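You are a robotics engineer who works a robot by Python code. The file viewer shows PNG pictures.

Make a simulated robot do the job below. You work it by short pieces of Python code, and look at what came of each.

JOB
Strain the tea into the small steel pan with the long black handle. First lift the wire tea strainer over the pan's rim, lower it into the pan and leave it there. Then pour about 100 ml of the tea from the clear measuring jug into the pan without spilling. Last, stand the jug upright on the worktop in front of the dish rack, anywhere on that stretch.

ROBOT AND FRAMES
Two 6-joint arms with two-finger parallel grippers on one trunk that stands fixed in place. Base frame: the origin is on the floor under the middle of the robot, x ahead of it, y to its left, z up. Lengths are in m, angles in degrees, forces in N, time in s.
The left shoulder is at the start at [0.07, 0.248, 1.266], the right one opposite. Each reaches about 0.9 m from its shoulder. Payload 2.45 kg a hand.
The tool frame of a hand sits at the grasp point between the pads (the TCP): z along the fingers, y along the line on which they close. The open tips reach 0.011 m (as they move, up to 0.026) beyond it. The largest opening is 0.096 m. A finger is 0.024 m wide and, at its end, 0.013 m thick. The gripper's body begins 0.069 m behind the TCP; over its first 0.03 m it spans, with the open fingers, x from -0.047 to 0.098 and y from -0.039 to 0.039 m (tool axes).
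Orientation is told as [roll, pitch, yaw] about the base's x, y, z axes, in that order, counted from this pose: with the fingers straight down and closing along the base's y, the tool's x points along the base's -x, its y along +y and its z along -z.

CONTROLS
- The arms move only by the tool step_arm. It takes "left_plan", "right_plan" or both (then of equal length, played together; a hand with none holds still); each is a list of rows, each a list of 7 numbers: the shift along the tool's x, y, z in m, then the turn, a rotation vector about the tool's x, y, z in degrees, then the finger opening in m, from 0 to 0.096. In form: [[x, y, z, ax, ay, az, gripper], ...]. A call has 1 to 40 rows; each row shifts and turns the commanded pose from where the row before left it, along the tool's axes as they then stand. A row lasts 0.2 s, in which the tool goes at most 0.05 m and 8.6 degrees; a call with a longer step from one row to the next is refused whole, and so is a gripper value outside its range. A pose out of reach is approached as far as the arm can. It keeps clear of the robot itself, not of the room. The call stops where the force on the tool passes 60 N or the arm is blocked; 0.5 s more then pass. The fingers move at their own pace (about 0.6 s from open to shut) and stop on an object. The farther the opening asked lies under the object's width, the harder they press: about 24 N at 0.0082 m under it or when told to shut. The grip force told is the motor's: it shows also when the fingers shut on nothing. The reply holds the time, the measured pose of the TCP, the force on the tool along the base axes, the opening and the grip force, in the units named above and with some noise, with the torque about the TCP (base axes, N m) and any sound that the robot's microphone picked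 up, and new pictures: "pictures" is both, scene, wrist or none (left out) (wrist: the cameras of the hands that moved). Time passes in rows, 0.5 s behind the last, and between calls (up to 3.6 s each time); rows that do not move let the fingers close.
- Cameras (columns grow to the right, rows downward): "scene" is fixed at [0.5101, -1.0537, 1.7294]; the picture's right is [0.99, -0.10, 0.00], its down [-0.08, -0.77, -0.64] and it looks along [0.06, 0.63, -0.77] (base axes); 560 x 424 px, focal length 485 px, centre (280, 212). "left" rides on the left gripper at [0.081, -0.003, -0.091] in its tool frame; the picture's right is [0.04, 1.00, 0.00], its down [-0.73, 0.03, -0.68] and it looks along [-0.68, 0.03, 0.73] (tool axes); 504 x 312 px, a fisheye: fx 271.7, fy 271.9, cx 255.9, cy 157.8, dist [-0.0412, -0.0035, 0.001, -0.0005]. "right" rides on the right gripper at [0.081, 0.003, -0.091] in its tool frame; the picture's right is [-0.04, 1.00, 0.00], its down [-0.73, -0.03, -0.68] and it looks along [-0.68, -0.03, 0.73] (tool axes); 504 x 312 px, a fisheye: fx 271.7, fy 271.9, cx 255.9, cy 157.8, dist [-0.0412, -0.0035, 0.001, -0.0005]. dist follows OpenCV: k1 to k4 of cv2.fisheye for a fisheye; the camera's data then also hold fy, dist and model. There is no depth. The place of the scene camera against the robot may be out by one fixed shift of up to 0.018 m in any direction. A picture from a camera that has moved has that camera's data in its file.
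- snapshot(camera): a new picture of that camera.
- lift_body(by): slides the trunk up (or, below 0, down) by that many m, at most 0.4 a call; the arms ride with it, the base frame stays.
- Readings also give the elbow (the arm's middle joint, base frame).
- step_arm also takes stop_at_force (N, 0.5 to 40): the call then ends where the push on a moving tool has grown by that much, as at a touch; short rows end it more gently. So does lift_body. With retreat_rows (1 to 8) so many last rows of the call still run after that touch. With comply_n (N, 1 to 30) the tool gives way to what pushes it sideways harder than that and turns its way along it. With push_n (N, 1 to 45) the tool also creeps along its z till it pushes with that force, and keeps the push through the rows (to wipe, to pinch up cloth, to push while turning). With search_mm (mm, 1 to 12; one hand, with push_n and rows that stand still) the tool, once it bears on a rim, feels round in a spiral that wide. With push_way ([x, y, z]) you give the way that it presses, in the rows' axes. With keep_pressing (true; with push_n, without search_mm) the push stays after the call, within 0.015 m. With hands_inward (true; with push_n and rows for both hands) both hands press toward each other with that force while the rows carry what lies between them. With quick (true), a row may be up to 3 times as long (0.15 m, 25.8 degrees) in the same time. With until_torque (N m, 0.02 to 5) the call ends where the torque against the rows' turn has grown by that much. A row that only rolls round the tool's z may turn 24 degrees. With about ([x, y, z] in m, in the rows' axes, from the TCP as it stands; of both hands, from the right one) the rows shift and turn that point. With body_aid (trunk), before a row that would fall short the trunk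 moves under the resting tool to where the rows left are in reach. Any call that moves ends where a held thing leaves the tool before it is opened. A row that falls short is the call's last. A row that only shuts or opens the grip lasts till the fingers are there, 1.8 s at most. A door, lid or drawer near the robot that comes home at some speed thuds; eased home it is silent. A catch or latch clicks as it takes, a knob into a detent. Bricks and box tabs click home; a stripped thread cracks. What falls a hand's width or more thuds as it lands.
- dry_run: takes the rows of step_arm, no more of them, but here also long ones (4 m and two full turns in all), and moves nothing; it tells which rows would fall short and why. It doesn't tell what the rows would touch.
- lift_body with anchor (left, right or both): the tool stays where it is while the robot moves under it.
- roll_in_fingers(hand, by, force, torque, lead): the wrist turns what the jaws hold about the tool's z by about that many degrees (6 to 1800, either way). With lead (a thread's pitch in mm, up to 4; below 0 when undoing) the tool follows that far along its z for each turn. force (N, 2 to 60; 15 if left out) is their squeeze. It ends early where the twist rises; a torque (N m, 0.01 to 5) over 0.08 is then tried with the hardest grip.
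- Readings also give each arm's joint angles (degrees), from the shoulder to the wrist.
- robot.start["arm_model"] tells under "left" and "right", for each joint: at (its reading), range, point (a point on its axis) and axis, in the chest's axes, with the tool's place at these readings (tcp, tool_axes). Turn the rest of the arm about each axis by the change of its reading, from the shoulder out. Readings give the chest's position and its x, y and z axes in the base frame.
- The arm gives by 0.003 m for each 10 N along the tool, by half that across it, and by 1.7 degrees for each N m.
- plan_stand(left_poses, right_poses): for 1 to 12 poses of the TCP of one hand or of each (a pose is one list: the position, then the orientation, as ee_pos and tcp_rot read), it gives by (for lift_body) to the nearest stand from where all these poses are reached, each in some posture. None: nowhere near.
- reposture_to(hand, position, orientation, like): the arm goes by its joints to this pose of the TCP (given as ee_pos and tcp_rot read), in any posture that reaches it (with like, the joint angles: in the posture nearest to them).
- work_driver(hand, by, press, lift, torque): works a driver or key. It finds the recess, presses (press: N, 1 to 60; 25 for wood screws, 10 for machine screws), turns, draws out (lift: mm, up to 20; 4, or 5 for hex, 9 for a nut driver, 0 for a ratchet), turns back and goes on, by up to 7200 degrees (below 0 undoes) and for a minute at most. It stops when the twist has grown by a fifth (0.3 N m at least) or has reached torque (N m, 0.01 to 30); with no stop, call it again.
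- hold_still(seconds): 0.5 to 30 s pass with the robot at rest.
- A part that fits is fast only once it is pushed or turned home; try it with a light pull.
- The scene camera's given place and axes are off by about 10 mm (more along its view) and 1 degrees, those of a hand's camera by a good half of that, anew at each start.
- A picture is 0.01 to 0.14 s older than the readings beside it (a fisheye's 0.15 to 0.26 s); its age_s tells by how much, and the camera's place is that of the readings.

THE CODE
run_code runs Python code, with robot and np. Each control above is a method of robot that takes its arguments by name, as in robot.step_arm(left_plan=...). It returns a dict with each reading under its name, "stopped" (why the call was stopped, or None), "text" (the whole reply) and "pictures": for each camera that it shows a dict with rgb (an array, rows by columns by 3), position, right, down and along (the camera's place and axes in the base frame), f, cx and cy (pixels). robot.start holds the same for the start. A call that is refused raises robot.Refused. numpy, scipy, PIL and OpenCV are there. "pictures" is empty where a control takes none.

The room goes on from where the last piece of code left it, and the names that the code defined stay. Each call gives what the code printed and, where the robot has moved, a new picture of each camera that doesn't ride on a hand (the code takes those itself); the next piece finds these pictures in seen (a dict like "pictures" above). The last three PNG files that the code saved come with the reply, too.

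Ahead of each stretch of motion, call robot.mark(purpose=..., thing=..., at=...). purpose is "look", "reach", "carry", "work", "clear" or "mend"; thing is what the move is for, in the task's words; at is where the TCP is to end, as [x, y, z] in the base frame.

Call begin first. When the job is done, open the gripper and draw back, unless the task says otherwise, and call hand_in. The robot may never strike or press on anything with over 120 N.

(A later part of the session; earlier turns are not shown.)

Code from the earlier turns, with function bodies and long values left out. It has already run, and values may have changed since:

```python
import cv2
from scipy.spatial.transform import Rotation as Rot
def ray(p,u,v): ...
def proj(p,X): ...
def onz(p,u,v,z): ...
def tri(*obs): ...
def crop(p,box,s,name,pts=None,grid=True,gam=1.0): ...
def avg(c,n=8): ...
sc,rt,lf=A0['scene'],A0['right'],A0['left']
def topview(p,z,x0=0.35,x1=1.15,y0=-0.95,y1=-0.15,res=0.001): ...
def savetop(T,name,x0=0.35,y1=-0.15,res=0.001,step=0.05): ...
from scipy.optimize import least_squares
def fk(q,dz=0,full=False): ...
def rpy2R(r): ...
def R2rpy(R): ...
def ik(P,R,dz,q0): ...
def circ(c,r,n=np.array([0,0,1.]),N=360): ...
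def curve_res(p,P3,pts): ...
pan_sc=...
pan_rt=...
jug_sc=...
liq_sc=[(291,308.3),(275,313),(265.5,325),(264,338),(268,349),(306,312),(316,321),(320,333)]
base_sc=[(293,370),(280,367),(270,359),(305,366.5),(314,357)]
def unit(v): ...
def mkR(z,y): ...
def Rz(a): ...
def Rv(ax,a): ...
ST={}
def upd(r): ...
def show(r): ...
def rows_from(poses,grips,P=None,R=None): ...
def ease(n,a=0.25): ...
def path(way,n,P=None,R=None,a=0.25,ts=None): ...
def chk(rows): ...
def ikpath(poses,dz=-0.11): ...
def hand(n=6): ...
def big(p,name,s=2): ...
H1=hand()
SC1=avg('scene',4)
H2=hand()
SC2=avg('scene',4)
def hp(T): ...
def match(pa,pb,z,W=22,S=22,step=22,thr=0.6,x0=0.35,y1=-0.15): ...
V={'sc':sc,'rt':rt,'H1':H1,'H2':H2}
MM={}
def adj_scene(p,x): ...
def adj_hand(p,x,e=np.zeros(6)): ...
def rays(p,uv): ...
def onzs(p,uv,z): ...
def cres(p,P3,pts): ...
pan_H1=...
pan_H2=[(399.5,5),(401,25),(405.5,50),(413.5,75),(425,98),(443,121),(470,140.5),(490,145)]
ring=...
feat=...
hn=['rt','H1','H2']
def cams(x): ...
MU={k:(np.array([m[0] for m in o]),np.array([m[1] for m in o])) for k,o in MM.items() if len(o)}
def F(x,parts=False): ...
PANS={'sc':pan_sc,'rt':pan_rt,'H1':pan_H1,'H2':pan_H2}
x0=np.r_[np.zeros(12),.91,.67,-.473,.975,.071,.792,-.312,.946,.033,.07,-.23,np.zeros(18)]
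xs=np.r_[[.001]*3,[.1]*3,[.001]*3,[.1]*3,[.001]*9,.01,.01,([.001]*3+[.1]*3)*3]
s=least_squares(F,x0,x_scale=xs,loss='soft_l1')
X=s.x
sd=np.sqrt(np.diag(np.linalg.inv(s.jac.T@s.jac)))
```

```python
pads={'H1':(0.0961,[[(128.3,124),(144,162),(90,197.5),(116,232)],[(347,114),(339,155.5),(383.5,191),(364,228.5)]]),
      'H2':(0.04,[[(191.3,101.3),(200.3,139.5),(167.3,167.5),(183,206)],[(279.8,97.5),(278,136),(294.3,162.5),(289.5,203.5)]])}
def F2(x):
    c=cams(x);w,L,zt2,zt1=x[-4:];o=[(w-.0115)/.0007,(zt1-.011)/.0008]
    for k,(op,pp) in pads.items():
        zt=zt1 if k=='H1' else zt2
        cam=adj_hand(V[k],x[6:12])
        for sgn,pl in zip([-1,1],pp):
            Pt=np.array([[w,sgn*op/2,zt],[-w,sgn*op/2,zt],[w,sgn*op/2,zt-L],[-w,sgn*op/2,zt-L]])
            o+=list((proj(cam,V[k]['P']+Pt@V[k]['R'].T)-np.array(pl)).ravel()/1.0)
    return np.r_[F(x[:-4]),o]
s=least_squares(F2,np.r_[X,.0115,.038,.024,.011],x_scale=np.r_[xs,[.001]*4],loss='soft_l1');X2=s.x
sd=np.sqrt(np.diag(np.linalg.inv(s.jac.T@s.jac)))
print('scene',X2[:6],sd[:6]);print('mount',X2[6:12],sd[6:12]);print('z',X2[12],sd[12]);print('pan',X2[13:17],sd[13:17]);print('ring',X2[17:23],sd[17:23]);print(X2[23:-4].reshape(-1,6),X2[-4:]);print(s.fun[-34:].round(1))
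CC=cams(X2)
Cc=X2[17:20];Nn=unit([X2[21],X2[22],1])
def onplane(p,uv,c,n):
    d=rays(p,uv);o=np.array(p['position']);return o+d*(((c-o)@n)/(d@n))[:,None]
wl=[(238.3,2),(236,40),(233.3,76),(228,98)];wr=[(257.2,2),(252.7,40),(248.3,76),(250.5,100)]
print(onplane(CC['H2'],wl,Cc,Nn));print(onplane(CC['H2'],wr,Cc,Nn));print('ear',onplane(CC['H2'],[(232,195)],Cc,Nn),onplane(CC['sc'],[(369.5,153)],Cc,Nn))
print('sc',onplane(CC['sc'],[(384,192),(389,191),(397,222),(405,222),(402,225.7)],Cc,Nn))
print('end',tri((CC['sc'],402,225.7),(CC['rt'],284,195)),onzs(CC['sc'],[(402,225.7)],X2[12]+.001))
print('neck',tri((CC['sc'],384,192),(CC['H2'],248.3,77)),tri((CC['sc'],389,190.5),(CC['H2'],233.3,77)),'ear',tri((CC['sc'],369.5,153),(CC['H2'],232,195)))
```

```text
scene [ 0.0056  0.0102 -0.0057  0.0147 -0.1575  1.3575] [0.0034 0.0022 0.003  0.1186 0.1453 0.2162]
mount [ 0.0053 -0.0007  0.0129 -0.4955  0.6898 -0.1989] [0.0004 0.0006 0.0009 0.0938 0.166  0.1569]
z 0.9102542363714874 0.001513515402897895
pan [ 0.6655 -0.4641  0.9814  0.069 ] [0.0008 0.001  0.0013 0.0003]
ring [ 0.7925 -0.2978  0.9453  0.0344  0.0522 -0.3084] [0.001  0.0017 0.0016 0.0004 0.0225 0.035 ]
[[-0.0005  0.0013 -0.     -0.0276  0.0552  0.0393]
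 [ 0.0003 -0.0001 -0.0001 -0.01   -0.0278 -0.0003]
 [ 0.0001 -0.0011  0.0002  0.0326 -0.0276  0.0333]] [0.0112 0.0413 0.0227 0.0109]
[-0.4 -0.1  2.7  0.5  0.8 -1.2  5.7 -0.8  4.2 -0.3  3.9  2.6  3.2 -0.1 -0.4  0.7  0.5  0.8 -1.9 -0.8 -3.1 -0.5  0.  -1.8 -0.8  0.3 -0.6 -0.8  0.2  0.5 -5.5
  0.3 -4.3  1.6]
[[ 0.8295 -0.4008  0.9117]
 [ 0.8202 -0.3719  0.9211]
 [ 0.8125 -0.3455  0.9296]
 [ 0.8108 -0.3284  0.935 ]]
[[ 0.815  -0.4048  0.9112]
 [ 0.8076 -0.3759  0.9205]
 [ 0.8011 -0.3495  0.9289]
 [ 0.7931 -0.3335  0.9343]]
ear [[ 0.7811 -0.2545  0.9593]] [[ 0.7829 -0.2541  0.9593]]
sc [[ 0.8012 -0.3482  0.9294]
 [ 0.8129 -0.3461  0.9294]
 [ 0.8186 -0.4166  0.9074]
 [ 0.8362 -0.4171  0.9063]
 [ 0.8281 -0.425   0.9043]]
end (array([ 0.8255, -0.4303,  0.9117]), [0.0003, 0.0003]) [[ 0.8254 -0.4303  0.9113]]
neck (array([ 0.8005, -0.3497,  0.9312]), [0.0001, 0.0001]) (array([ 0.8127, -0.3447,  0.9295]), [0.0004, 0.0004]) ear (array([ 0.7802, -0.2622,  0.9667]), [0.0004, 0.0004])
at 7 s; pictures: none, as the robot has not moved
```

```python
hh=unit([.25,-.968,0]);n=np.array([-hh[1],hh[0],0]);h=unit(hh*np.cos(np.radians(14.3))-np.array([0,0,np.sin(np.radians(14.3))]))
G=np.array([.8073,-.3514,.9295])
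def strR(al,b):
    z=np.array([0,0,-1.])*np.cos(np.radians(b))+n*np.sin(np.radians(b));y=np.cross(hh,z);y=y if y@n<0 else -y
    return mkR(z*np.cos(np.radians(al))+hh*np.sin(np.radians(al)),y)
Rs=strR(7,16);Ps=G-Rs[:,2]*0.017
print(ik(Ps,Rs,-.11,ST['q']))
print(robot.dry_run(right_plan=rows_from([(Ps,Rs)],[.03]))['text'])
poses=path([(Ps-Rs[:,2]*.024,Rs)],6,a=.4);rows=rows_from(poses,np.linspace(.038,.028,6));chk(rows)
robot.mark(purpose='reach',thing='wire tea strainer',at=[float(x) for x in Ps])
r=robot.step_arm(right_plan=rows);upd(r);show(r)
H3=hand();c3=adj_hand(H3,X2[6:12])
pts=np.r_[proj(c3,circ(Cc,.0344,Nn,24)),proj(c3,np.array([G,G+n*.006,G-n*.006,G+h*.03+n*.007,G+h*.03-n*.007])),proj(c3,ST['P']+np.array([[0,0,.017+d] for d in (0,.012,.024)])@ST['R'].T)]
crop(H3,(140,0,340,260),4,'a.png',pts=pts)
```

```text
(array([ 103.7614,    8.0188,    0.    ,   32.396 ,   -2.8941,  -53.8477, -110.2245]), np.float64(1.6103084348400171e-12))
every row is in reach
rows 6 max step 0.0172 0.75
{'stopped': None, 'time_s': 9.3, 'ee_pos': [0.794, -0.3489, 0.9679], 'tcp_rot': [-16.0, 6.8, 102.7], 'contact_force': [0.7, 0.5, -0.1], 'moment': [0.0, 0.03, 0.0], 'gripper_width': 0.0284, 'grasp_force': 0.1, 'joint angles': [110.3, 8.3, 0.0, 41.9, -4.2, -50.5, -109.8], 'elbow': [0.4307, -0.3028, 1.2585], "right joints allow a turn about the tool's z of": [280.0, -60.0], 'chest position': [0.0052, -0.0004, 1.1562]}
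  > right joints allow a turn about the tool's z of: [280.0, -60.0]
at 9 s; pictures: scene, a.png
```

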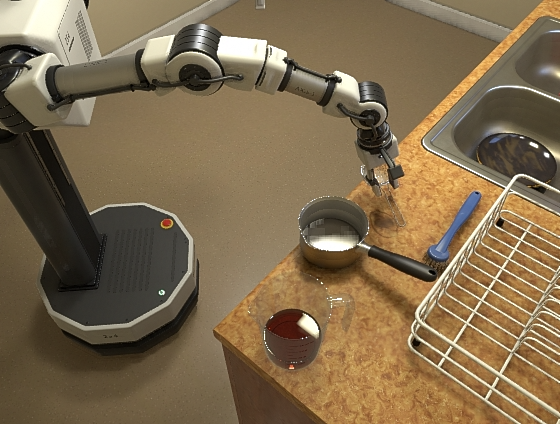

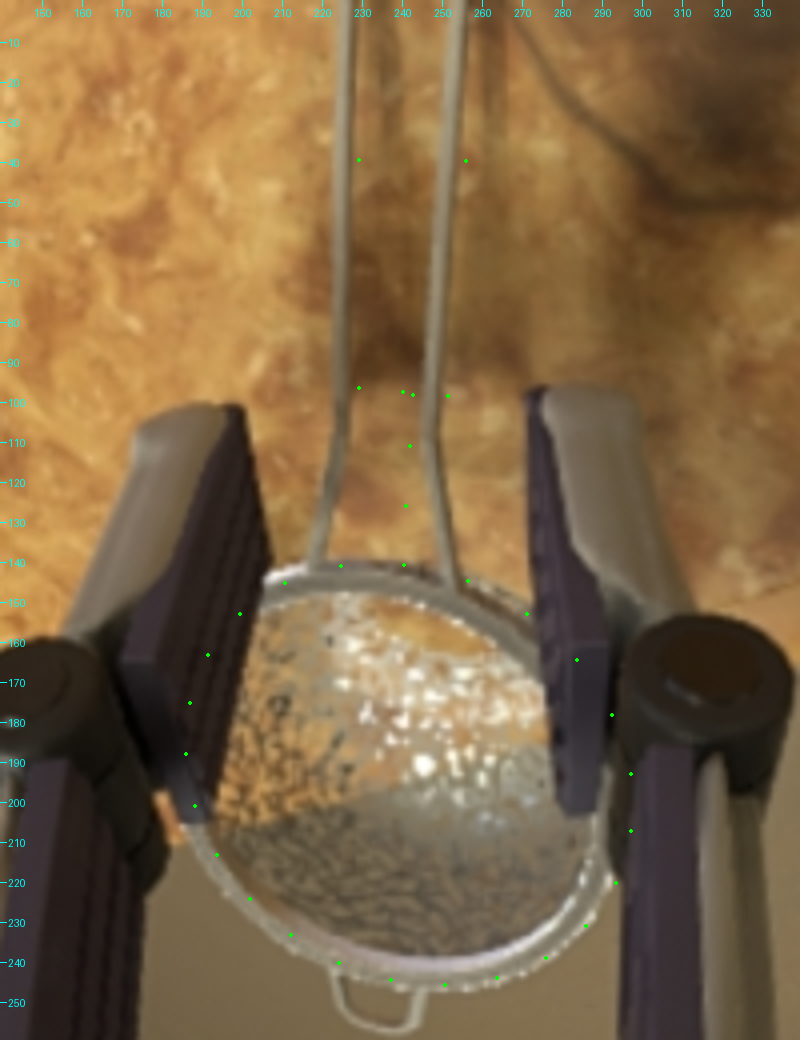

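```python
r=robot.snapshot(camera='right');print(r['text'])
H3b=hand();print(np.abs(H3b['rgb']-H3['rgb']).mean(),H3b['position'],H3['position'])
crop(H3b,(140,0,340,260),4,'a.png',pts=pts)
def gapprof(p,v,u0,u1): 
    return (np.asarray(p['rgb'])[v,u0:u1,0]).round(0)
for p in (H3,H3b): print(gapprof(p,110,196,208),gapprof(p,110,266,278))
```

```text
taken
0.5397274086510198 [ 0.7822 -0.4223  1.0619] [ 0.7822 -0.4223  1.0619]
[ 51.  46.  46.  44.  42.  49. 104. 174. 188. 183. 176. 173.] [160. 161. 160. 156. 143. 116.  74.  62.  61.  58.  50.  57.]
[ 51.  47.  45.  42.  41.  49. 104. 174. 187. 182. 175. 172.] [159. 160. 160. 155. 142. 115.  74.  62.  60.  58.  50.  57.]
at 9 s; pictures: a.png
```

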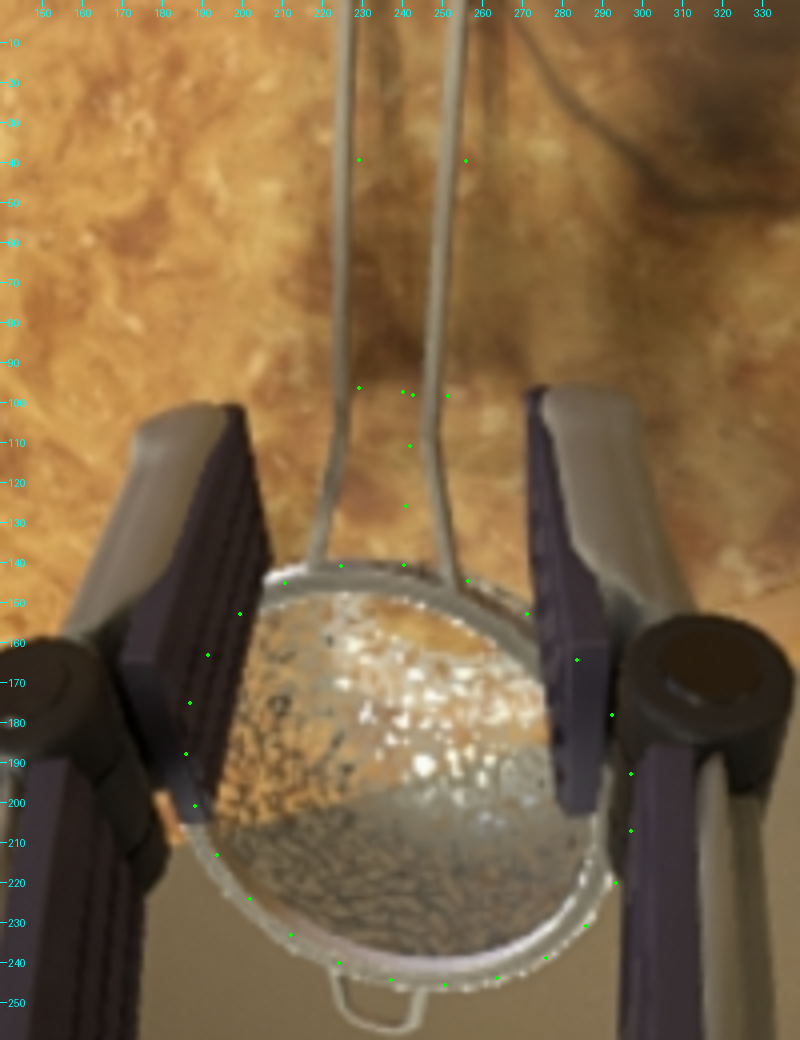

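```python
V['H3']=H3
nl=tri((CC['sc'],389,190.5),(CC['H2'],233.3,77),(c3,224.7,108));nr=tri((CC['sc'],384,192),(CC['H2'],248.3,77),(c3,246.7,108));print(nl,nr)
print(tri((CC['H2'],227.7,99),(c3,218.3,141)),tri((CC['H2'],250.8,101),(c3,251.5,143)))
G2=(onplane(c3,[(224.6,98),(247.3,98)],G,Nn)).mean(0);print(G2,G, ST['R'].T@(G2-ST['P']))
G2=G2-Rs[:,1]*0.0003
Ps=G2-Rs[:,2]*0.017
poses=path([(Ps,Rs)],4,a=.4);rows=rows_from(poses,[.028]*4);chk(rows)
r=robot.step_arm(right_plan=rows,stop_at_force=5);upd(r);show(r)
H4=hand();crop(H4,(140,0,340,300),4,'a.png')
```

```text
(array([ 0.8135, -0.3436,  0.929 ]), [0.0005, 0.0012, 0.0015]) (array([ 0.8016, -0.348 ,  0.9296]), [0.0004, 0.0011, 0.0015])
(array([ 0.8082, -0.3347,  0.948 ]), [0.001, 0.001]) (array([ 0.7925, -0.3367,  0.9425]), [0.0013, 0.0013])
[ 0.8095 -0.3504  0.9297] [ 0.8073 -0.3514  0.9295] [ 0.0003 -0.0036  0.0411]
rows 4 max step 0.0086 0.07
{'stopped': None, 'time_s': 10.8, 'ee_pos': [0.8055, -0.3503, 0.9467], 'tcp_rot': [-16.4, 6.9, 102.1], 'contact_force': [0.3, -0.2, 1.1], 'moment': [-0.02, 0.01, 0.01], 'gripper_width': 0.028, 'grasp_force': 0.1, 'joint angles': [105.1, 8.0, 0.0, 34.7, -3.3, -52.3, -109.7], 'elbow': [0.436, -0.3002, 1.2229], "right joints allow a turn about the tool's z of": [280.0, -60.0], 'chest position': [0.0052, -0.0002, 1.1562]}
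  > right joints allow a turn about the tool's z of: [280.0, -60.0]
at 11 s; pictures: scene, a.png
```

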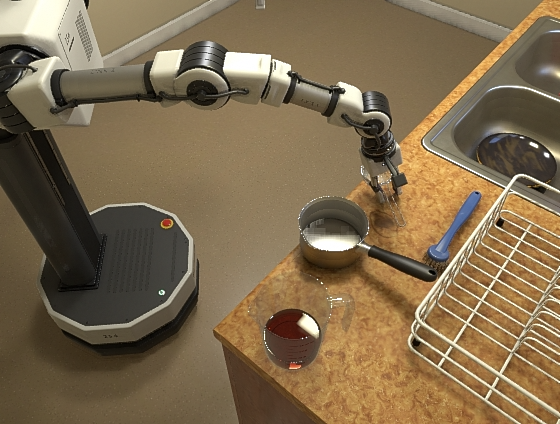

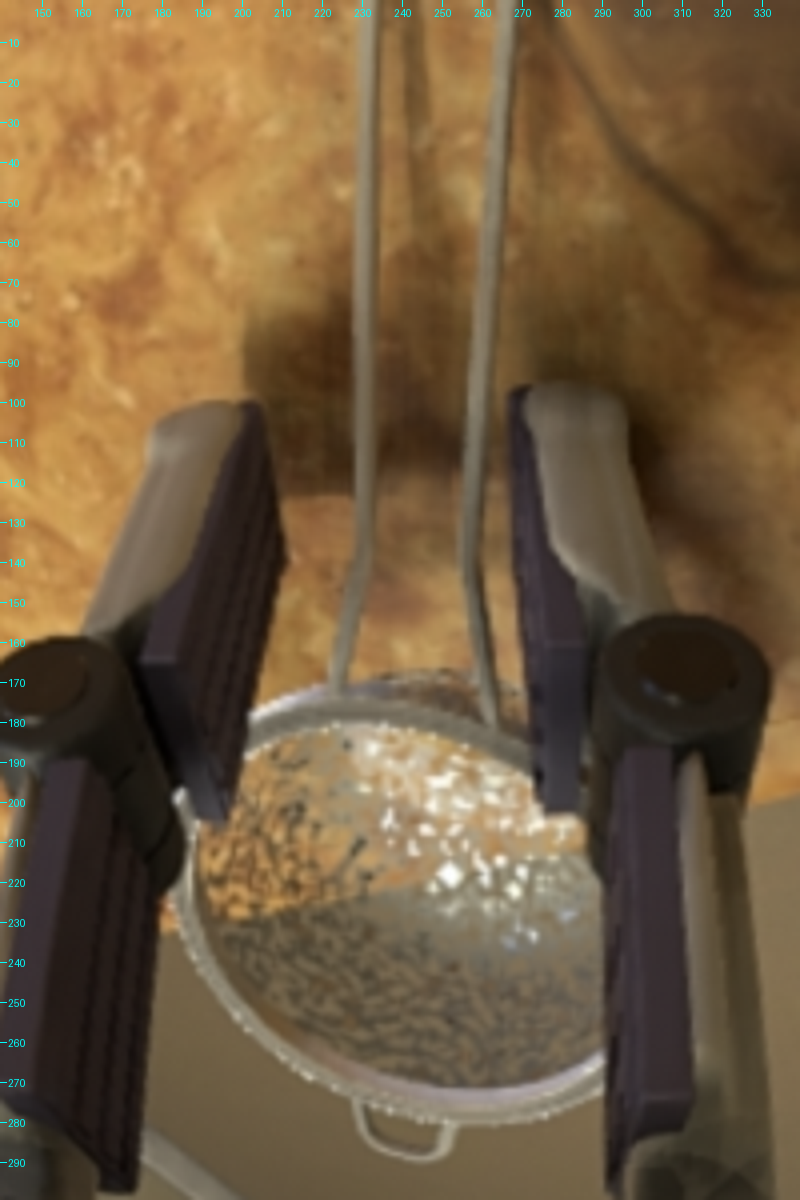

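```python
r=robot.step_arm(right_plan=[[0,.002,0,0,0,0,.019],[0,0,0,0,0,0,.008],[0,0,0,0,0,0,.008]]);upd(r);show(r)
H5=hand();crop(H5,(140,0,340,300),4,'a.png');SC5=avg('scene',4);crop(SC5,(330,120,430,250),7,'b.png')
```

```text
{'stopped': None, 'time_s': 11.7, 'ee_pos': [0.8047, -0.3506, 0.9454], 'tcp_rot': [-16.3, 6.9, 102.2], 'contact_force': [0.4, 0.4, 0.5], 'mean force': [0.3, -0.14, 0.65], 'moment': [0.01, 0.0, 0.0], 'gripper_width': 0.0178, 'grasp_force': 17.7, 'joint angles': [105.5, 8.1, 0.0, 35.6, -3.3, -51.8, -109.8], 'elbow': [0.4377, -0.3011, 1.2247], "right joints allow a turn about the tool's z of": [280.0, -60.0], 'chest position': [0.0052, -0.0003, 1.1562]}
  > right joints allow a turn about the tool's z of: [280.0, -60.0]
at 12 s; pictures: scene, a.png, b.png
```

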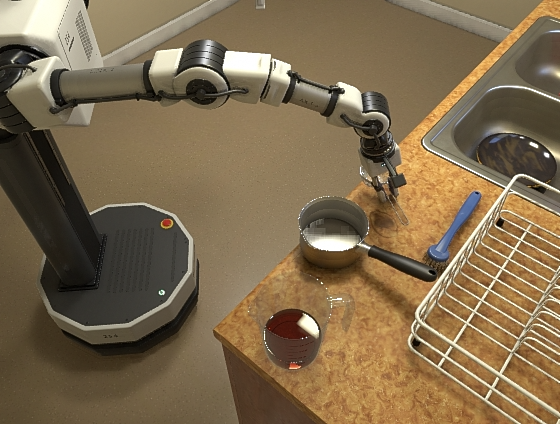

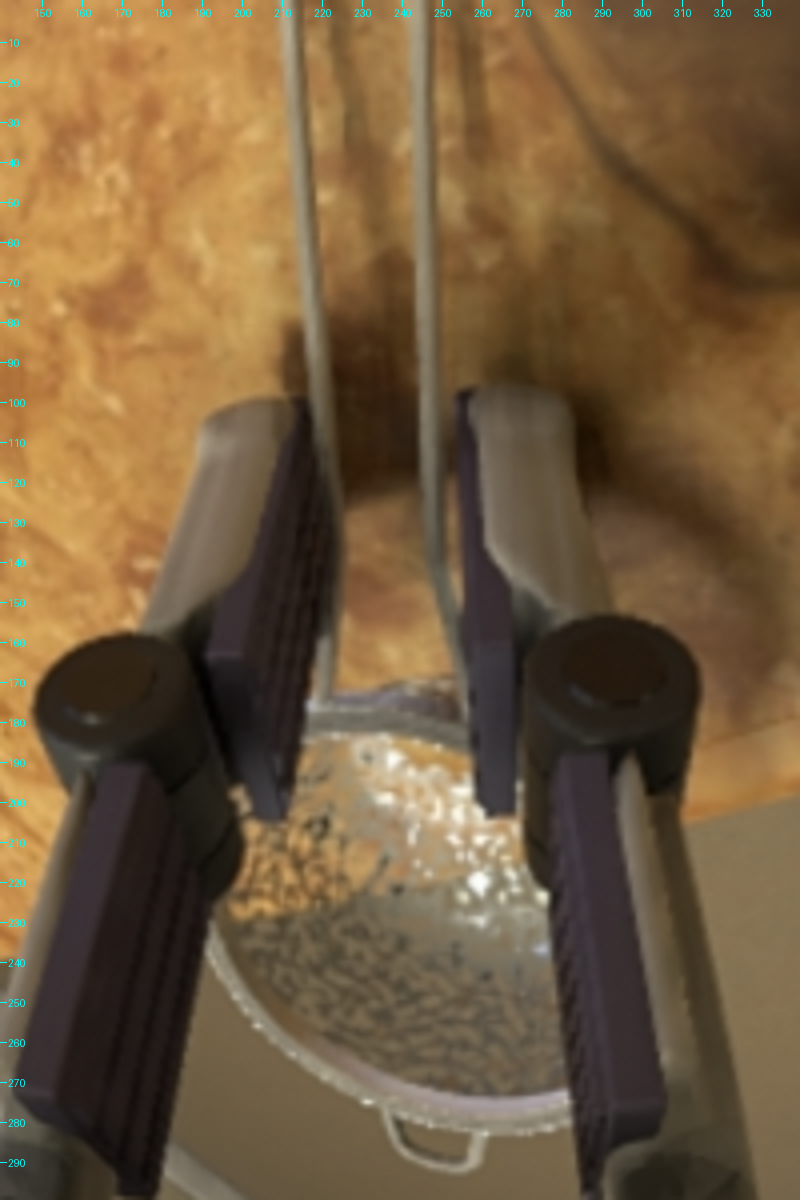

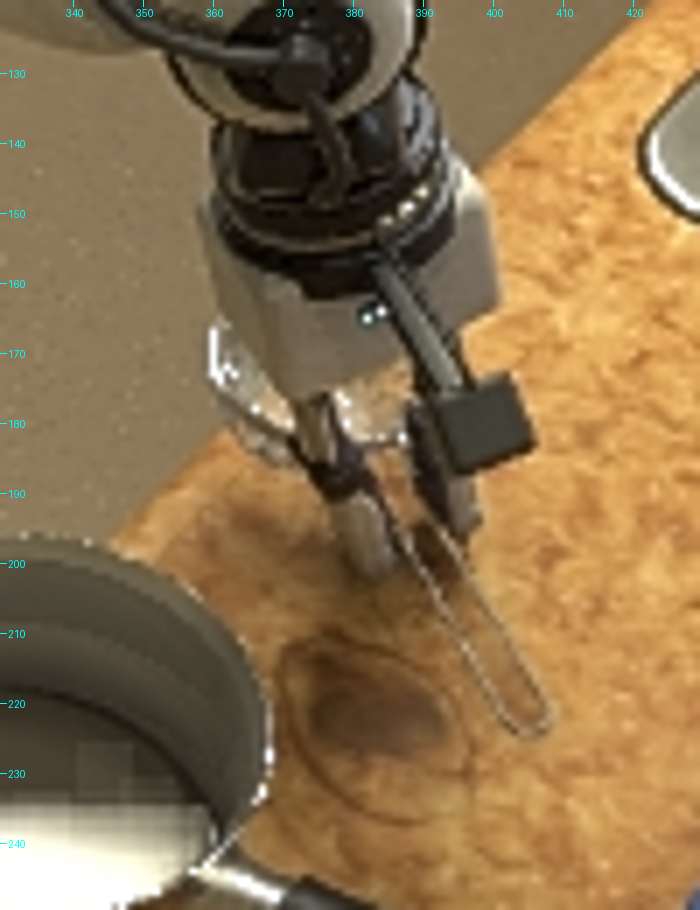

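```python
c5=adj_hand(H5,X2[6:12]);cs=CC['sc']
r5=[(193,235),(200,249),(211,262),(225,272),(242,278),(262,280),(280,278.5),(222,178.5),(238,179),(252,182)]
s=least_squares(lambda x:np.r_[cres(c5,circ(x[:3],.0344,[x[3],x[4],1]),r5),(x[2]-.9453)/.001,(x[3]-.06)/.08,(x[4]+.25)/.04],np.r_[Cc,.06,-.25]);print(s.x,s.fun.round(1))
C5=s.x[:3];E5=onzs(cs,[(405.5,224.3)],.9117)[0];print(C5,E5,unit(E5-C5),np.linalg.norm(E5-C5))
Ct=ST['R'].T@(C5-ST['P']);Et=ST['R'].T@(E5-ST['P']);print(Ct,Et)
PAN=X2[13:16].copy();ZT=X2[12]
hd=unit([*(E5-C5)[:2],0]);nn=np.array([-hd[1],hd[0],0]);sl=np.degrees(np.arcsin(unit(E5-C5)[2]));print(hd,sl)
P5,R5=ST['P'].copy(),ST['R'].copy()
def strpose(c,tilt):
    M=Rv(nn,-(tilt-sl));R=M@R5;return np.array(c)-R@Ct,R
Bt=PAN-hd*.012
P,R=strpose([Bt[0],Bt[1],.949],24.5);print(P,R,P+R@Et,ik(P,R,-.11,ST['q']))
way=[strpose(C5+[-.012,-.008,.05],sl+6),strpose([C5[0]-.05,C5[1]-.06,1.045],6),strpose([Bt[0]+.008,Bt[1]+.01,1.04],21),strpose([Bt[0],Bt[1],1.005],24.5)]
poses=path(way,18);rows=rows_from(poses,[.008]*18);chk(rows)
for (P,R),q in zip(poses,ikpath(poses)):
    c=P+R@Ct;e=P+R@Et;print(c.round(3),round(np.linalg.norm((c-PAN)[:2]),3),e.round(3),round(np.linalg.norm((e-PAN)[:2]),3),q.round(0))
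print(robot.dry_run(right_plan=rows)['text'])
```

```text
[ 0.7913 -0.2958  0.9449  0.1112 -0.2405] [-1.1 -0.2  0.7  0.9 -0.1 -1.1  0.2  0.6 -0.2 -0.4 -0.4  0.6  0.2]
[ 0.7913 -0.2958  0.9449] [ 0.8336 -0.4274  0.9117] [ 0.2972 -0.9258 -0.2334] 0.1422255005322197
[-0.0561 -0.0003 -0.0064] [0.0766 0.0006 0.0448]
[ 0.3056 -0.9521  0.    ] -13.499796880514191
[ 0.6715 -0.4958  0.9841] [[ 0.1232 -0.8747  0.4688]
 [-0.7005 -0.4112 -0.5833]
 [ 0.703  -0.2565 -0.6634]] [ 0.7014 -0.5759  1.008 ] (array([ 128.9188,   18.8211,    0.    ,   92.7251, -107.3001,  -36.5741,  -32.2608]), np.float64(3.5605224649643746e-13))
rows 18 max step 0.0239 3.27
[ 0.791 -0.296  0.949] 0.21 [ 0.833 -0.428  0.917] 0.171 [ 104.    8.    0.   32.   -4.  -54. -110.    0.]
[ 0.789 -0.296  0.957] 0.209 [ 0.832 -0.429  0.927] 0.17 [ 106.    8.    0.   34.   -5.  -53. -109.    0.]
[ 0.787 -0.298  0.97 ] 0.206 [ 0.83  -0.431  0.942] 0.167 [ 108.    8.    0.   37.   -7.  -52. -108.    0.]
[ 0.783 -0.301  0.985] 0.201 [ 0.826 -0.435  0.962] 0.163 [ 111.    7.    0.   41.   -9.  -51. -106.    0.]
[ 0.777 -0.305  1.   ] 0.194 [ 0.821 -0.44   0.983] 0.157 [ 115.    7.    0.   46.  -13.  -49. -104.    0.]
[ 0.77  -0.314  1.015] 0.183 [ 0.814 -0.449  1.006] 0.149 [ 118.    7.    0.   50.  -17.  -47. -102.    0.]
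[ 0.762 -0.326  1.029] 0.168 [ 0.805 -0.462  1.028] 0.14 [122.   8.   0.  55. -23. -45. -99.   0.]
[ 0.752 -0.34   1.04 ] 0.151 [ 0.796 -0.476  1.047] 0.131 [125.   8.   0.  60. -29. -43. -96.   0.]
[ 0.742 -0.355  1.045] 0.133 [ 0.785 -0.489  1.059] 0.122 [127.   9.   0.  64. -35. -40. -92.   0.]
[ 0.73  -0.37   1.045] 0.114 [ 0.773 -0.504  1.066] 0.115 [130.  10.   0.  70. -43. -38. -86.   0.]
[ 0.715 -0.388  1.044] 0.09 [ 0.758 -0.521  1.073] 0.108 [132.  12.   0.  75. -52. -36. -80.   0.]
[ 0.699 -0.407  1.044] 0.066 [ 0.742 -0.538  1.079] 0.106 [134.  14.   0.  80. -63. -35. -72.   0.]
[ 0.685 -0.425  1.042] 0.044 [ 0.726 -0.554  1.085] 0.109 [136.  16.   0.  84. -73. -35. -65.   0.]
[ 0.674 -0.438  1.041] 0.027 [ 0.715 -0.566  1.089] 0.113 [138.  17.   0.  88. -81. -35. -59.   0.]
[ 0.667 -0.446  1.037] 0.019 [ 0.708 -0.571  1.09 ] 0.115 [138.  18.   0.  90. -88. -36. -54.   0.]
[ 0.664 -0.45   1.022] 0.014 [ 0.704 -0.574  1.078] 0.117 [137.  19.   0.  92. -93. -37. -48.   0.]
[ 0.663 -0.452  1.011] 0.013 [ 0.702 -0.575  1.069] 0.117 [136.  19.   0.  93. -97. -37. -44.   0.]
[ 0.662 -0.453  1.005] 0.012 [ 0.701 -0.576  1.064] 0.117 [135.  19.   0.  93. -99. -37. -43.   0.]
every row is in reach
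at 12 s; pictures: scene
```

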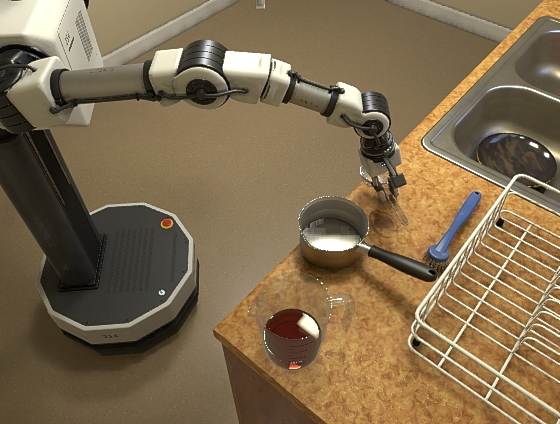

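```python
def clear_report(P,R,op):
    pts={'tip+':[.011,op/2+.011,.025],'tip-':[.011,-op/2-.011,.025],'kn+':[-.012,op/2+.024,-.025],'house+':[-.031,.039,-.069],'house-':[-.031,-.039,-.069],'box':[-.047,.025,-.085]}
    for k,v in pts.items():
        w=P+R@np.array(v);print(k,'r',round(np.linalg.norm((w-PAN)[:2]),4),'z',round(w[2],4),end=' | ')
    print()
Bt=PAN-hd*.014+nn*.005
P,R=strpose([Bt[0],Bt[1],.949],27);clear_report(P,R,.024)
way=[strpose(C5+[-.012,-.008,.05],sl+6),strpose([C5[0]-.05,C5[1]-.06,1.045],7),strpose([Bt[0]+.006,Bt[1]+.004,1.04],23),strpose([Bt[0],Bt[1],0.995],27)]
poses=path(way,17);rows=rows_from(poses,[.008]*17);chk(rows)
robot.mark(purpose='carry',thing='wire tea strainer',at=[float(x) for x in P])
r=robot.step_arm(right_plan=rows);upd(r);show(r)
H6=hand();c6=adj_hand(H6,X2[6:12]);SC6=avg('scene',4)
crop(H6,(0,0,504,312),2,'a.png',pts=np.r_[proj(c6,circ(PAN,.069,N=40))]);crop(SC6,(270,130,400,290),6,'b.png')
```

```text
tip+ r 0.0592 z 0.9724 | tip- r 0.0585 z 0.984 | kn+ r 0.0397 z 0.9839 | house+ r 0.0639 z 0.9971 | house- r 0.053 z 1.0166 | box r 0.0741 z 0.999 | 
rows 17 max step 0.0279 3.83
{'stopped': None, 'time_s': 15.5, 'ee_pos': [0.6731, -0.4904, 1.0305], 'tcp_rot': [-21.6, 46.9, 99.9], 'contact_force': [-0.5, 0.3, -0.8], 'moment': [-0.01, 0.01, 0.0], 'gripper_width': 0.0178, 'grasp_force': 19.0, 'joint angles': [134.5, 17.8, 0.0, 94.8, -104.4, -38.8, -36.6], 'elbow': [0.3465, -0.3626, 1.3821], "right joints allow a turn about the tool's z of": [210.0, -130.0], 'chest position': [0.0047, -0.0006, 1.1562]}
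  > right joints allow a turn about the tool's z of: [210.0, -130.0]
at 16 s; pictures: scene, a.png, b.png
```

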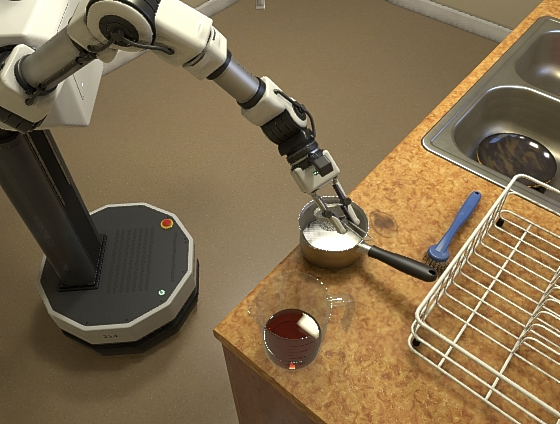

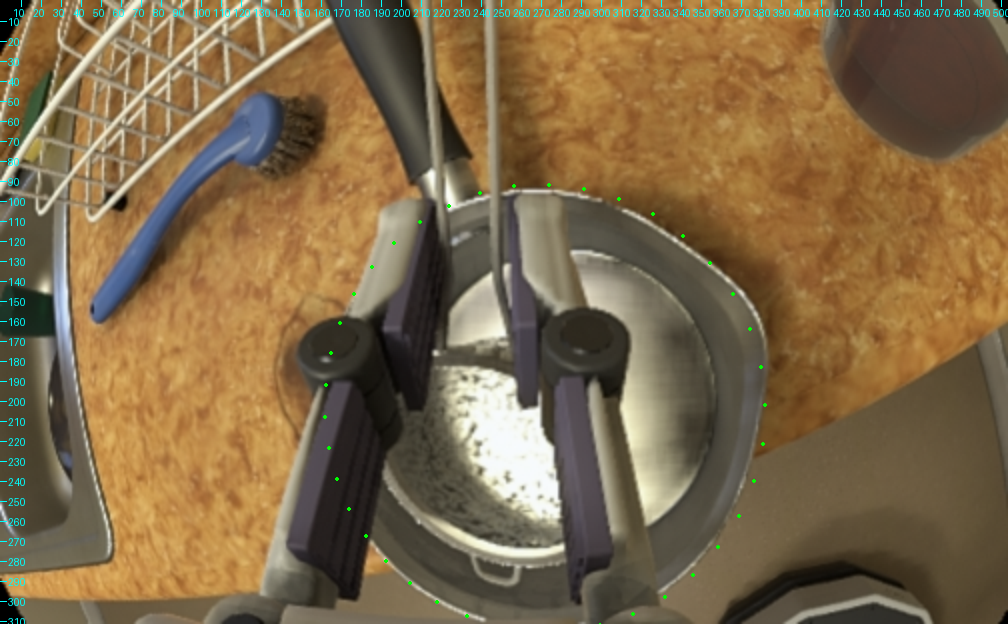

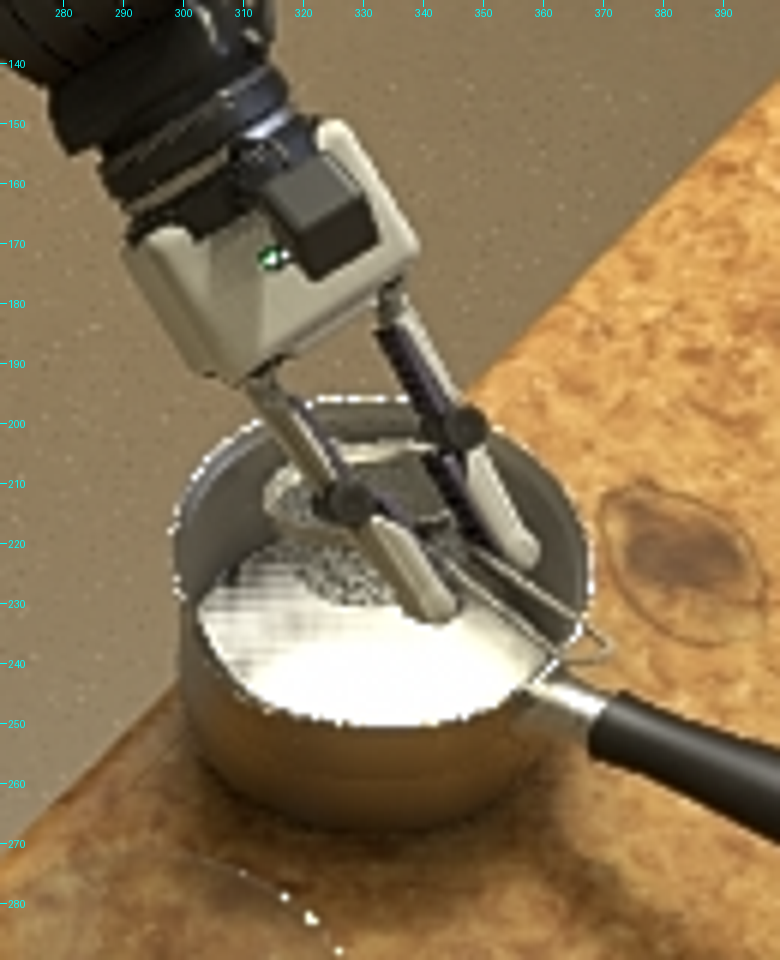

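```python
crop(H6,(170,80,400,312),5,'a.png')
def edge_fit(p,cam,c,r,angs,rng=6,bright=True):
    g=np.asarray(p['rgb']).mean(2).astype(np.float32);out=[]
    for a in angs:
        d=np.array([np.cos(np.radians(a)),np.sin(np.radians(a)),0]);rs=np.linspace(r-rng*.001,r+rng*.001,49)
        uv=proj(cam,c+rs[:,None]*d).astype(np.float32)
        if uv[:,1].max()>310 or uv[:,1].min()<1: continue
        v=cv2.remap(g,uv[None,:,0],uv[None,:,1],cv2.INTER_LINEAR)[0];out.append((a,round(rs[v.argmax()],4),int(v.max()),uv[v.argmax()].round(1)))
    return out
for o in edge_fit(H6,c6,PAN,.069,range(0,360,15)): print(o)
```

```text
(0, np.float64(0.075), 122, array([163.2, 157.3], dtype=float32))
(15, np.float64(0.069), 81, array([162.9, 186.6], dtype=float32))
(30, np.float64(0.075), 110, array([155.5, 213.2], dtype=float32))
(45, np.float64(0.075), 48, array([161.4, 241. ], dtype=float32))
(60, np.float64(0.063), 38, array([185.4, 259.3], dtype=float32))
(75, np.float64(0.0688), 148, array([196.5, 283.7], dtype=float32))
(90, np.float64(0.0685), 176, array([218.2, 299.7], dtype=float32))
(150, np.float64(0.075), 96, array([331.8, 307.9], dtype=float32))
(165, np.float64(0.0665), 124, array([347.6, 280.1], dtype=float32))
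(180, np.float64(0.0665), 99, array([365.2, 256. ], dtype=float32))
(195, np.float64(0.0662), 104, array([375.1, 227.2], dtype=float32))
(210, np.float64(0.064), 86, array([373.2, 196.8], dtype=float32))
(225, np.float64(0.0725), 146, array([379.9, 161.7], dtype=float32))
(240, np.float64(0.0693), 175, array([359.1, 135.7], dtype=float32))
(255, np.float64(0.0665), 165, array([333.7, 117. ], dtype=float32))
(270, np.float64(0.075), 95, array([312.8,  89.8], dtype=float32))
(285, np.float64(0.067), 172, array([279.4,  95.2], dtype=float32))
(300, np.float64(0.0672), 135, array([251. ,  96.1], dtype=float32))
(315, np.float64(0.0688), 233, array([224. , 102.6], dtype=float32))
(330, np.float64(0.0748), 179, array([196.5, 110.8], dtype=float32))
(345, np.float64(0.0693), 173, array([182.2, 137. ], dtype=float32))
at 16 s; pictures: a.png
```

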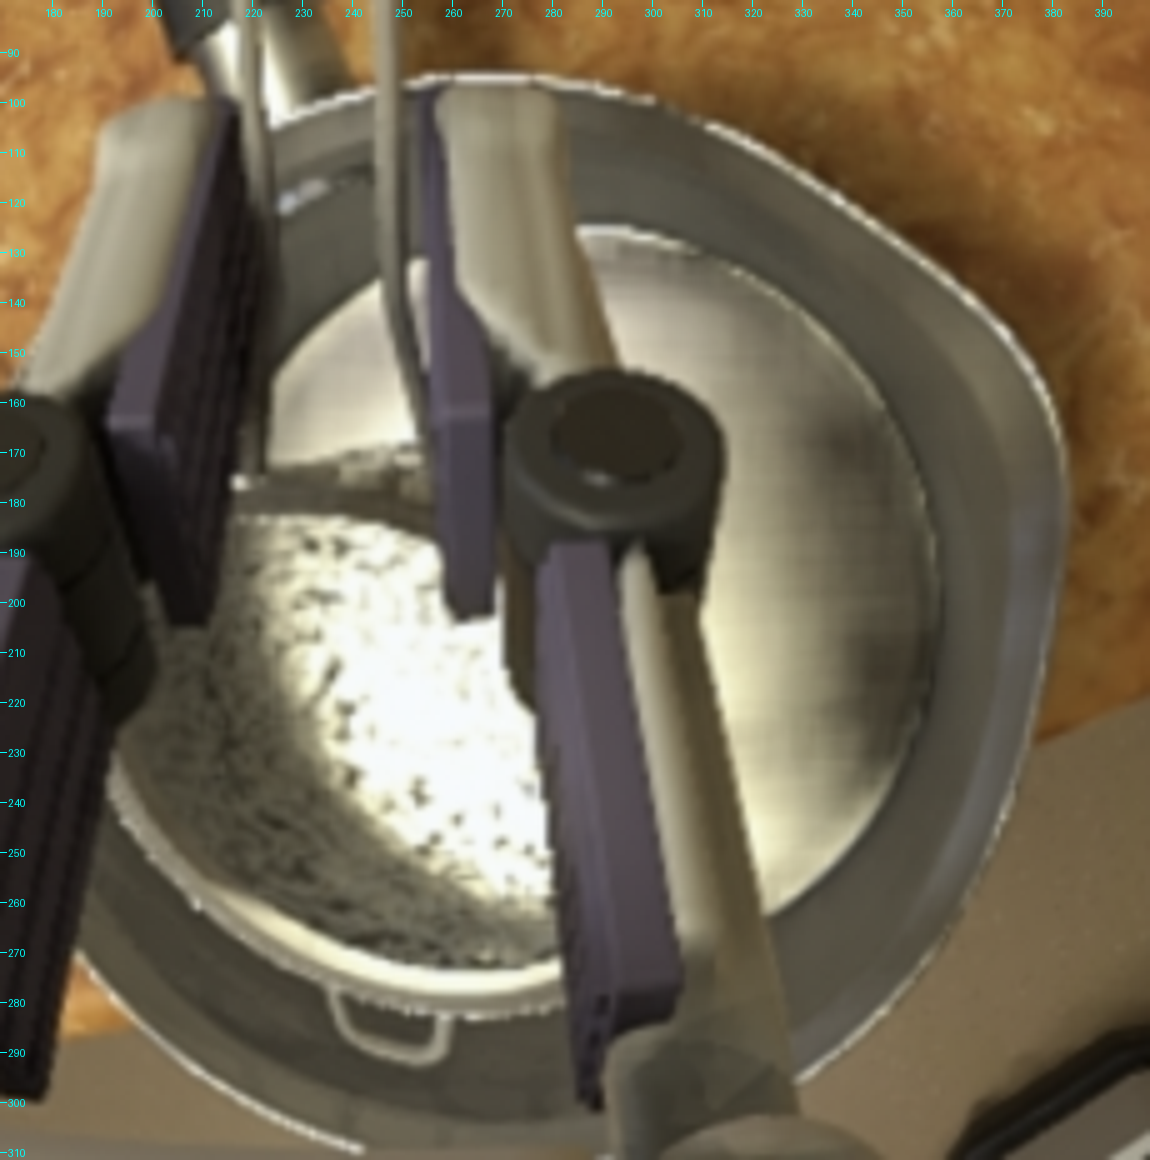

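```python
fl=[(287,125),(305,127.5),(320,133.5),(345,160),(356.5,195),(350,230),(325,261),(240,140.5),(225,154)]
s=least_squares(lambda x:cres(c6,circ([x[0],x[1],.914],x[2]),fl),[.666,-.463,.06]);print('floor',s.x,s.fun.round(1))
PAN=np.array([.6667,-.4632,.9814])
# ear distance from the near view and the far view before the grasp
c4=adj_hand(H4,X2[6:12])
ear=tri((CC['sc'],369.5,153),(CC['H2'],232,195),(c3,235,257),(c4,241,289));print(ear,np.linalg.norm(ear[0]-Cc),(ear[0]-Cc)@Nn)
de=np.linalg.norm(ear[0]-c4['position']);earW=c6['position']+rays(c6,[(250,292)])[0]*de
print('ear now',earW,np.linalg.norm((earW-PAN)[:2]),'bowl',ST['P']+ST['R']@Ct)
clear_report(ST['P']-[0,0,.046],ST['R'],.024)
```

```text
floor [ 0.6669 -0.4637  0.0626] [-0.1  0.6  1.  -0.8 -0.4 -0.3  0.6 -0.9  0.2]
(array([ 0.7825, -0.2531,  0.958 ]), [0.0009, 0.0012, 0.0004, 0.0001]) 0.0475446258611741 -0.001585168373555483
ear now [ 0.6502 -0.4096  0.9756] 0.0560355665433902 bowl [ 0.6637 -0.4486  0.9937]
tip+ r 0.0595 z 0.9709 | tip- r 0.0563 z 0.9824 | kn+ r 0.0429 z 0.9826 | house+ r 0.067 z 0.9959 | house- r 0.0521 z 1.0155 | box r 0.0765 z 0.9979 |
at 16 s; pictures: none, as the robot has not moved
```

```python
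P,R=ST['P'].copy(),ST['R'].copy()
zs=[.005,.010,.015,.020,.025,.030,.035,.039,.042,.044,.046,.0475,.049]
rows=rows_from([(P-[0,0,z],R) for z in zs],[.008]*len(zs))
r=robot.step_arm(right_plan=rows,stop_at_force=2.0);upd(r);show(r)
print('bowl',ST['P']+ST['R']@Ct)
H7=hand();SC7=avg('scene',4)
crop(H7,(100,0,450,312),3,'a.png');crop(SC7,(270,150,400,290),6,'b.png')
```

```text
{'stopped': "stopped in row 12 (right hand): the force on the tool changed by as much as was asked; the commanded pose now lies on the row's line, as far along as the tool got", 'time_s': 18.4, 'ee_pos': [0.6734, -0.4917, 0.9875], 'tcp_rot': [-21.7, 46.8, 99.9], 'contact_force': [-0.4, 0.1, 0.6], 'moment': [0.0, -0.02, 0.02], 'gripper_width': 0.0178, 'grasp_force': 18.2, 'joint angles': [129.4, 17.9, 0.0, 94.4, -110.5, -38.7, -28.9], 'elbow': [0.3645, -0.3642, 1.3574], "right joints allow a turn about the tool's z of": [200.0, -140.0], 'chest position': [0.0047, -0.0007, 1.1561]}
  > right joints allow a turn about the tool's z of: [200.0, -140.0]
  > stopped in row 12 (right hand): the force on the tool changed by as much as was asked; the commanded pose now lies on the row's line, as far along as the tool got
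bowl [ 0.664  -0.4498  0.9508]
at 18 s; pictures: scene, a.png, b.png
```

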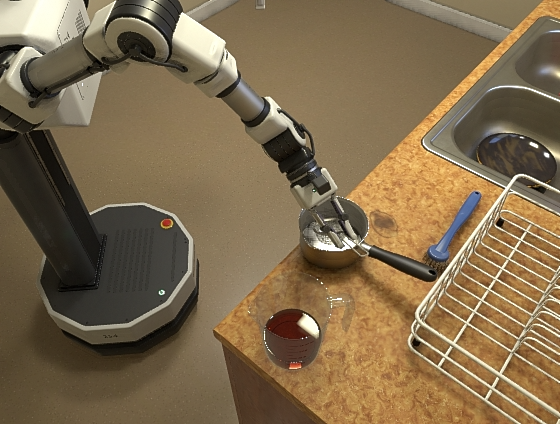

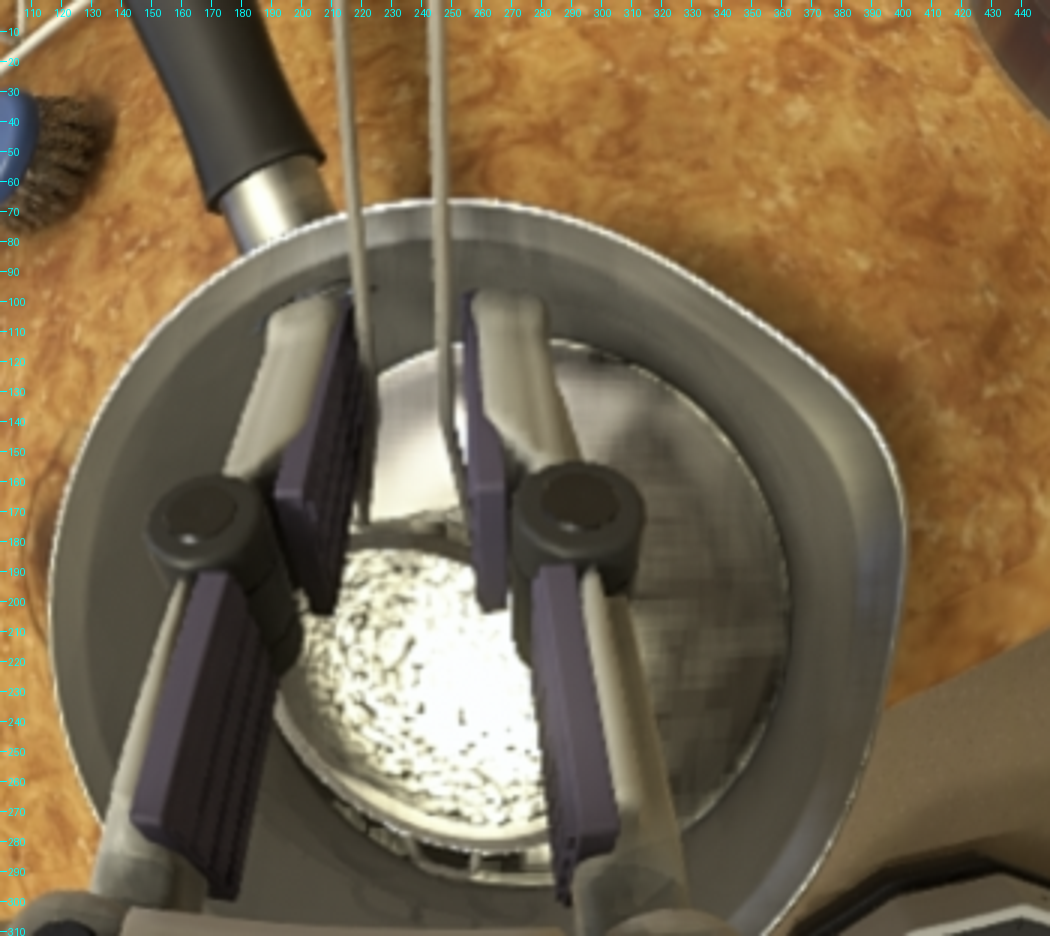

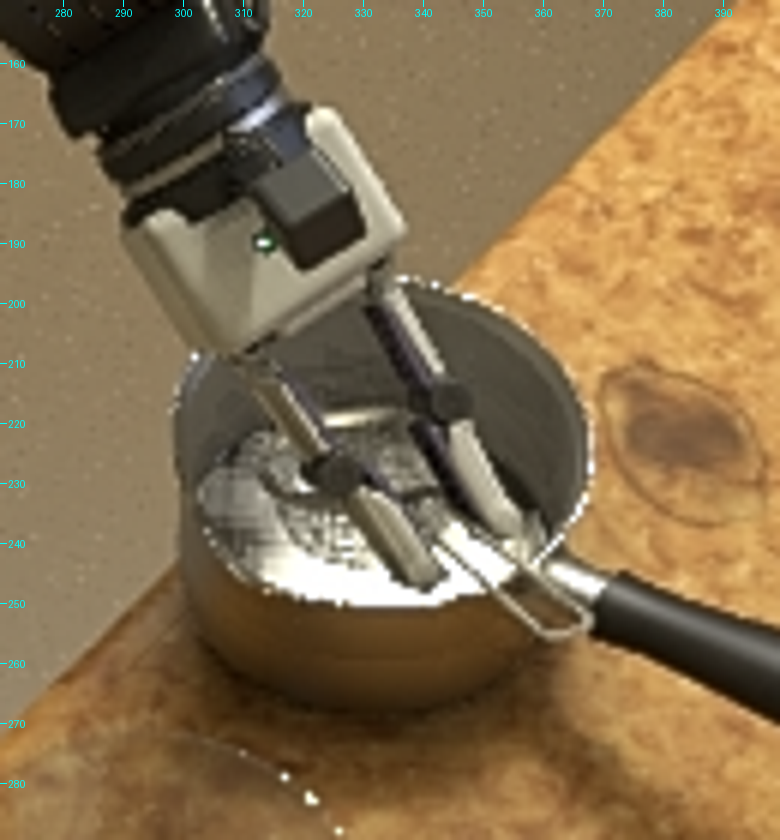

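```python
SCa=dict(sc);SCa['rgb']=(sc['rgb']*8+SC1['rgb']*4+SC2['rgb']*4+SC5['rgb']*4)/20
def enh(p,box,s,name,pts=None,mode='sat'):
    rgb=np.asarray(p['rgb']).astype(float)
    v=(rgb[...,2]+10)/(rgb[...,0]+10);v=v-0.8*((rgb[...,1]+10)/(rgb[...,0]+10))
    sub=v[box[1]:box[3],box[0]:box[2]];a,b=np.percentile(sub,[2,75]);b=a+(b-a)*1.3
    g=np.clip((v-a)/(b-a),0,1)*255;crop(np.stack([g]*3,2),box,s,name,pts=pts)
enh(SCa,(235,255,370,385),8,'a.png')
crop(SCa,(315,280,370,345),16,'b.png')
crop(H6,(380,0,504,100),8,'c.png')
for k in ['sc','rt','H1']: pass
for z in [1.05,1.06,1.07]:
    s=least_squares(lambda x:cres(cs,circ([x[0],x[1],z],x[2]),jug_sc),[.56,-.68,.06]);print('jugrim',z,s.x)
for z in [.95,.96,.97]:
    s=least_squares(lambda x:cres(cs,circ([x[0],x[1],z],x[2]),liq_sc),[.56,-.68,.05]);print('liq',z,s.x)
s=least_squares(lambda x:cres(cs,circ([x[0],x[1],.912],x[2]),base_sc),[.56,-.68,.05]);print('base',s.x)
```

```text
jugrim 1.05 [ 0.5671 -0.6738  0.0589]
jugrim 1.06 [ 0.5663 -0.6793  0.058 ]
jugrim 1.07 [ 0.5655 -0.6848  0.0571]
liq 0.95 [ 0.5664 -0.677   0.0486]
liq 0.96 [ 0.5657 -0.6817  0.048 ]
liq 0.97 [ 0.5651 -0.6865  0.0474]
base [ 0.5659 -0.6803  0.0452]
at 18 s; pictures: a.png, b.png, c.png
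```

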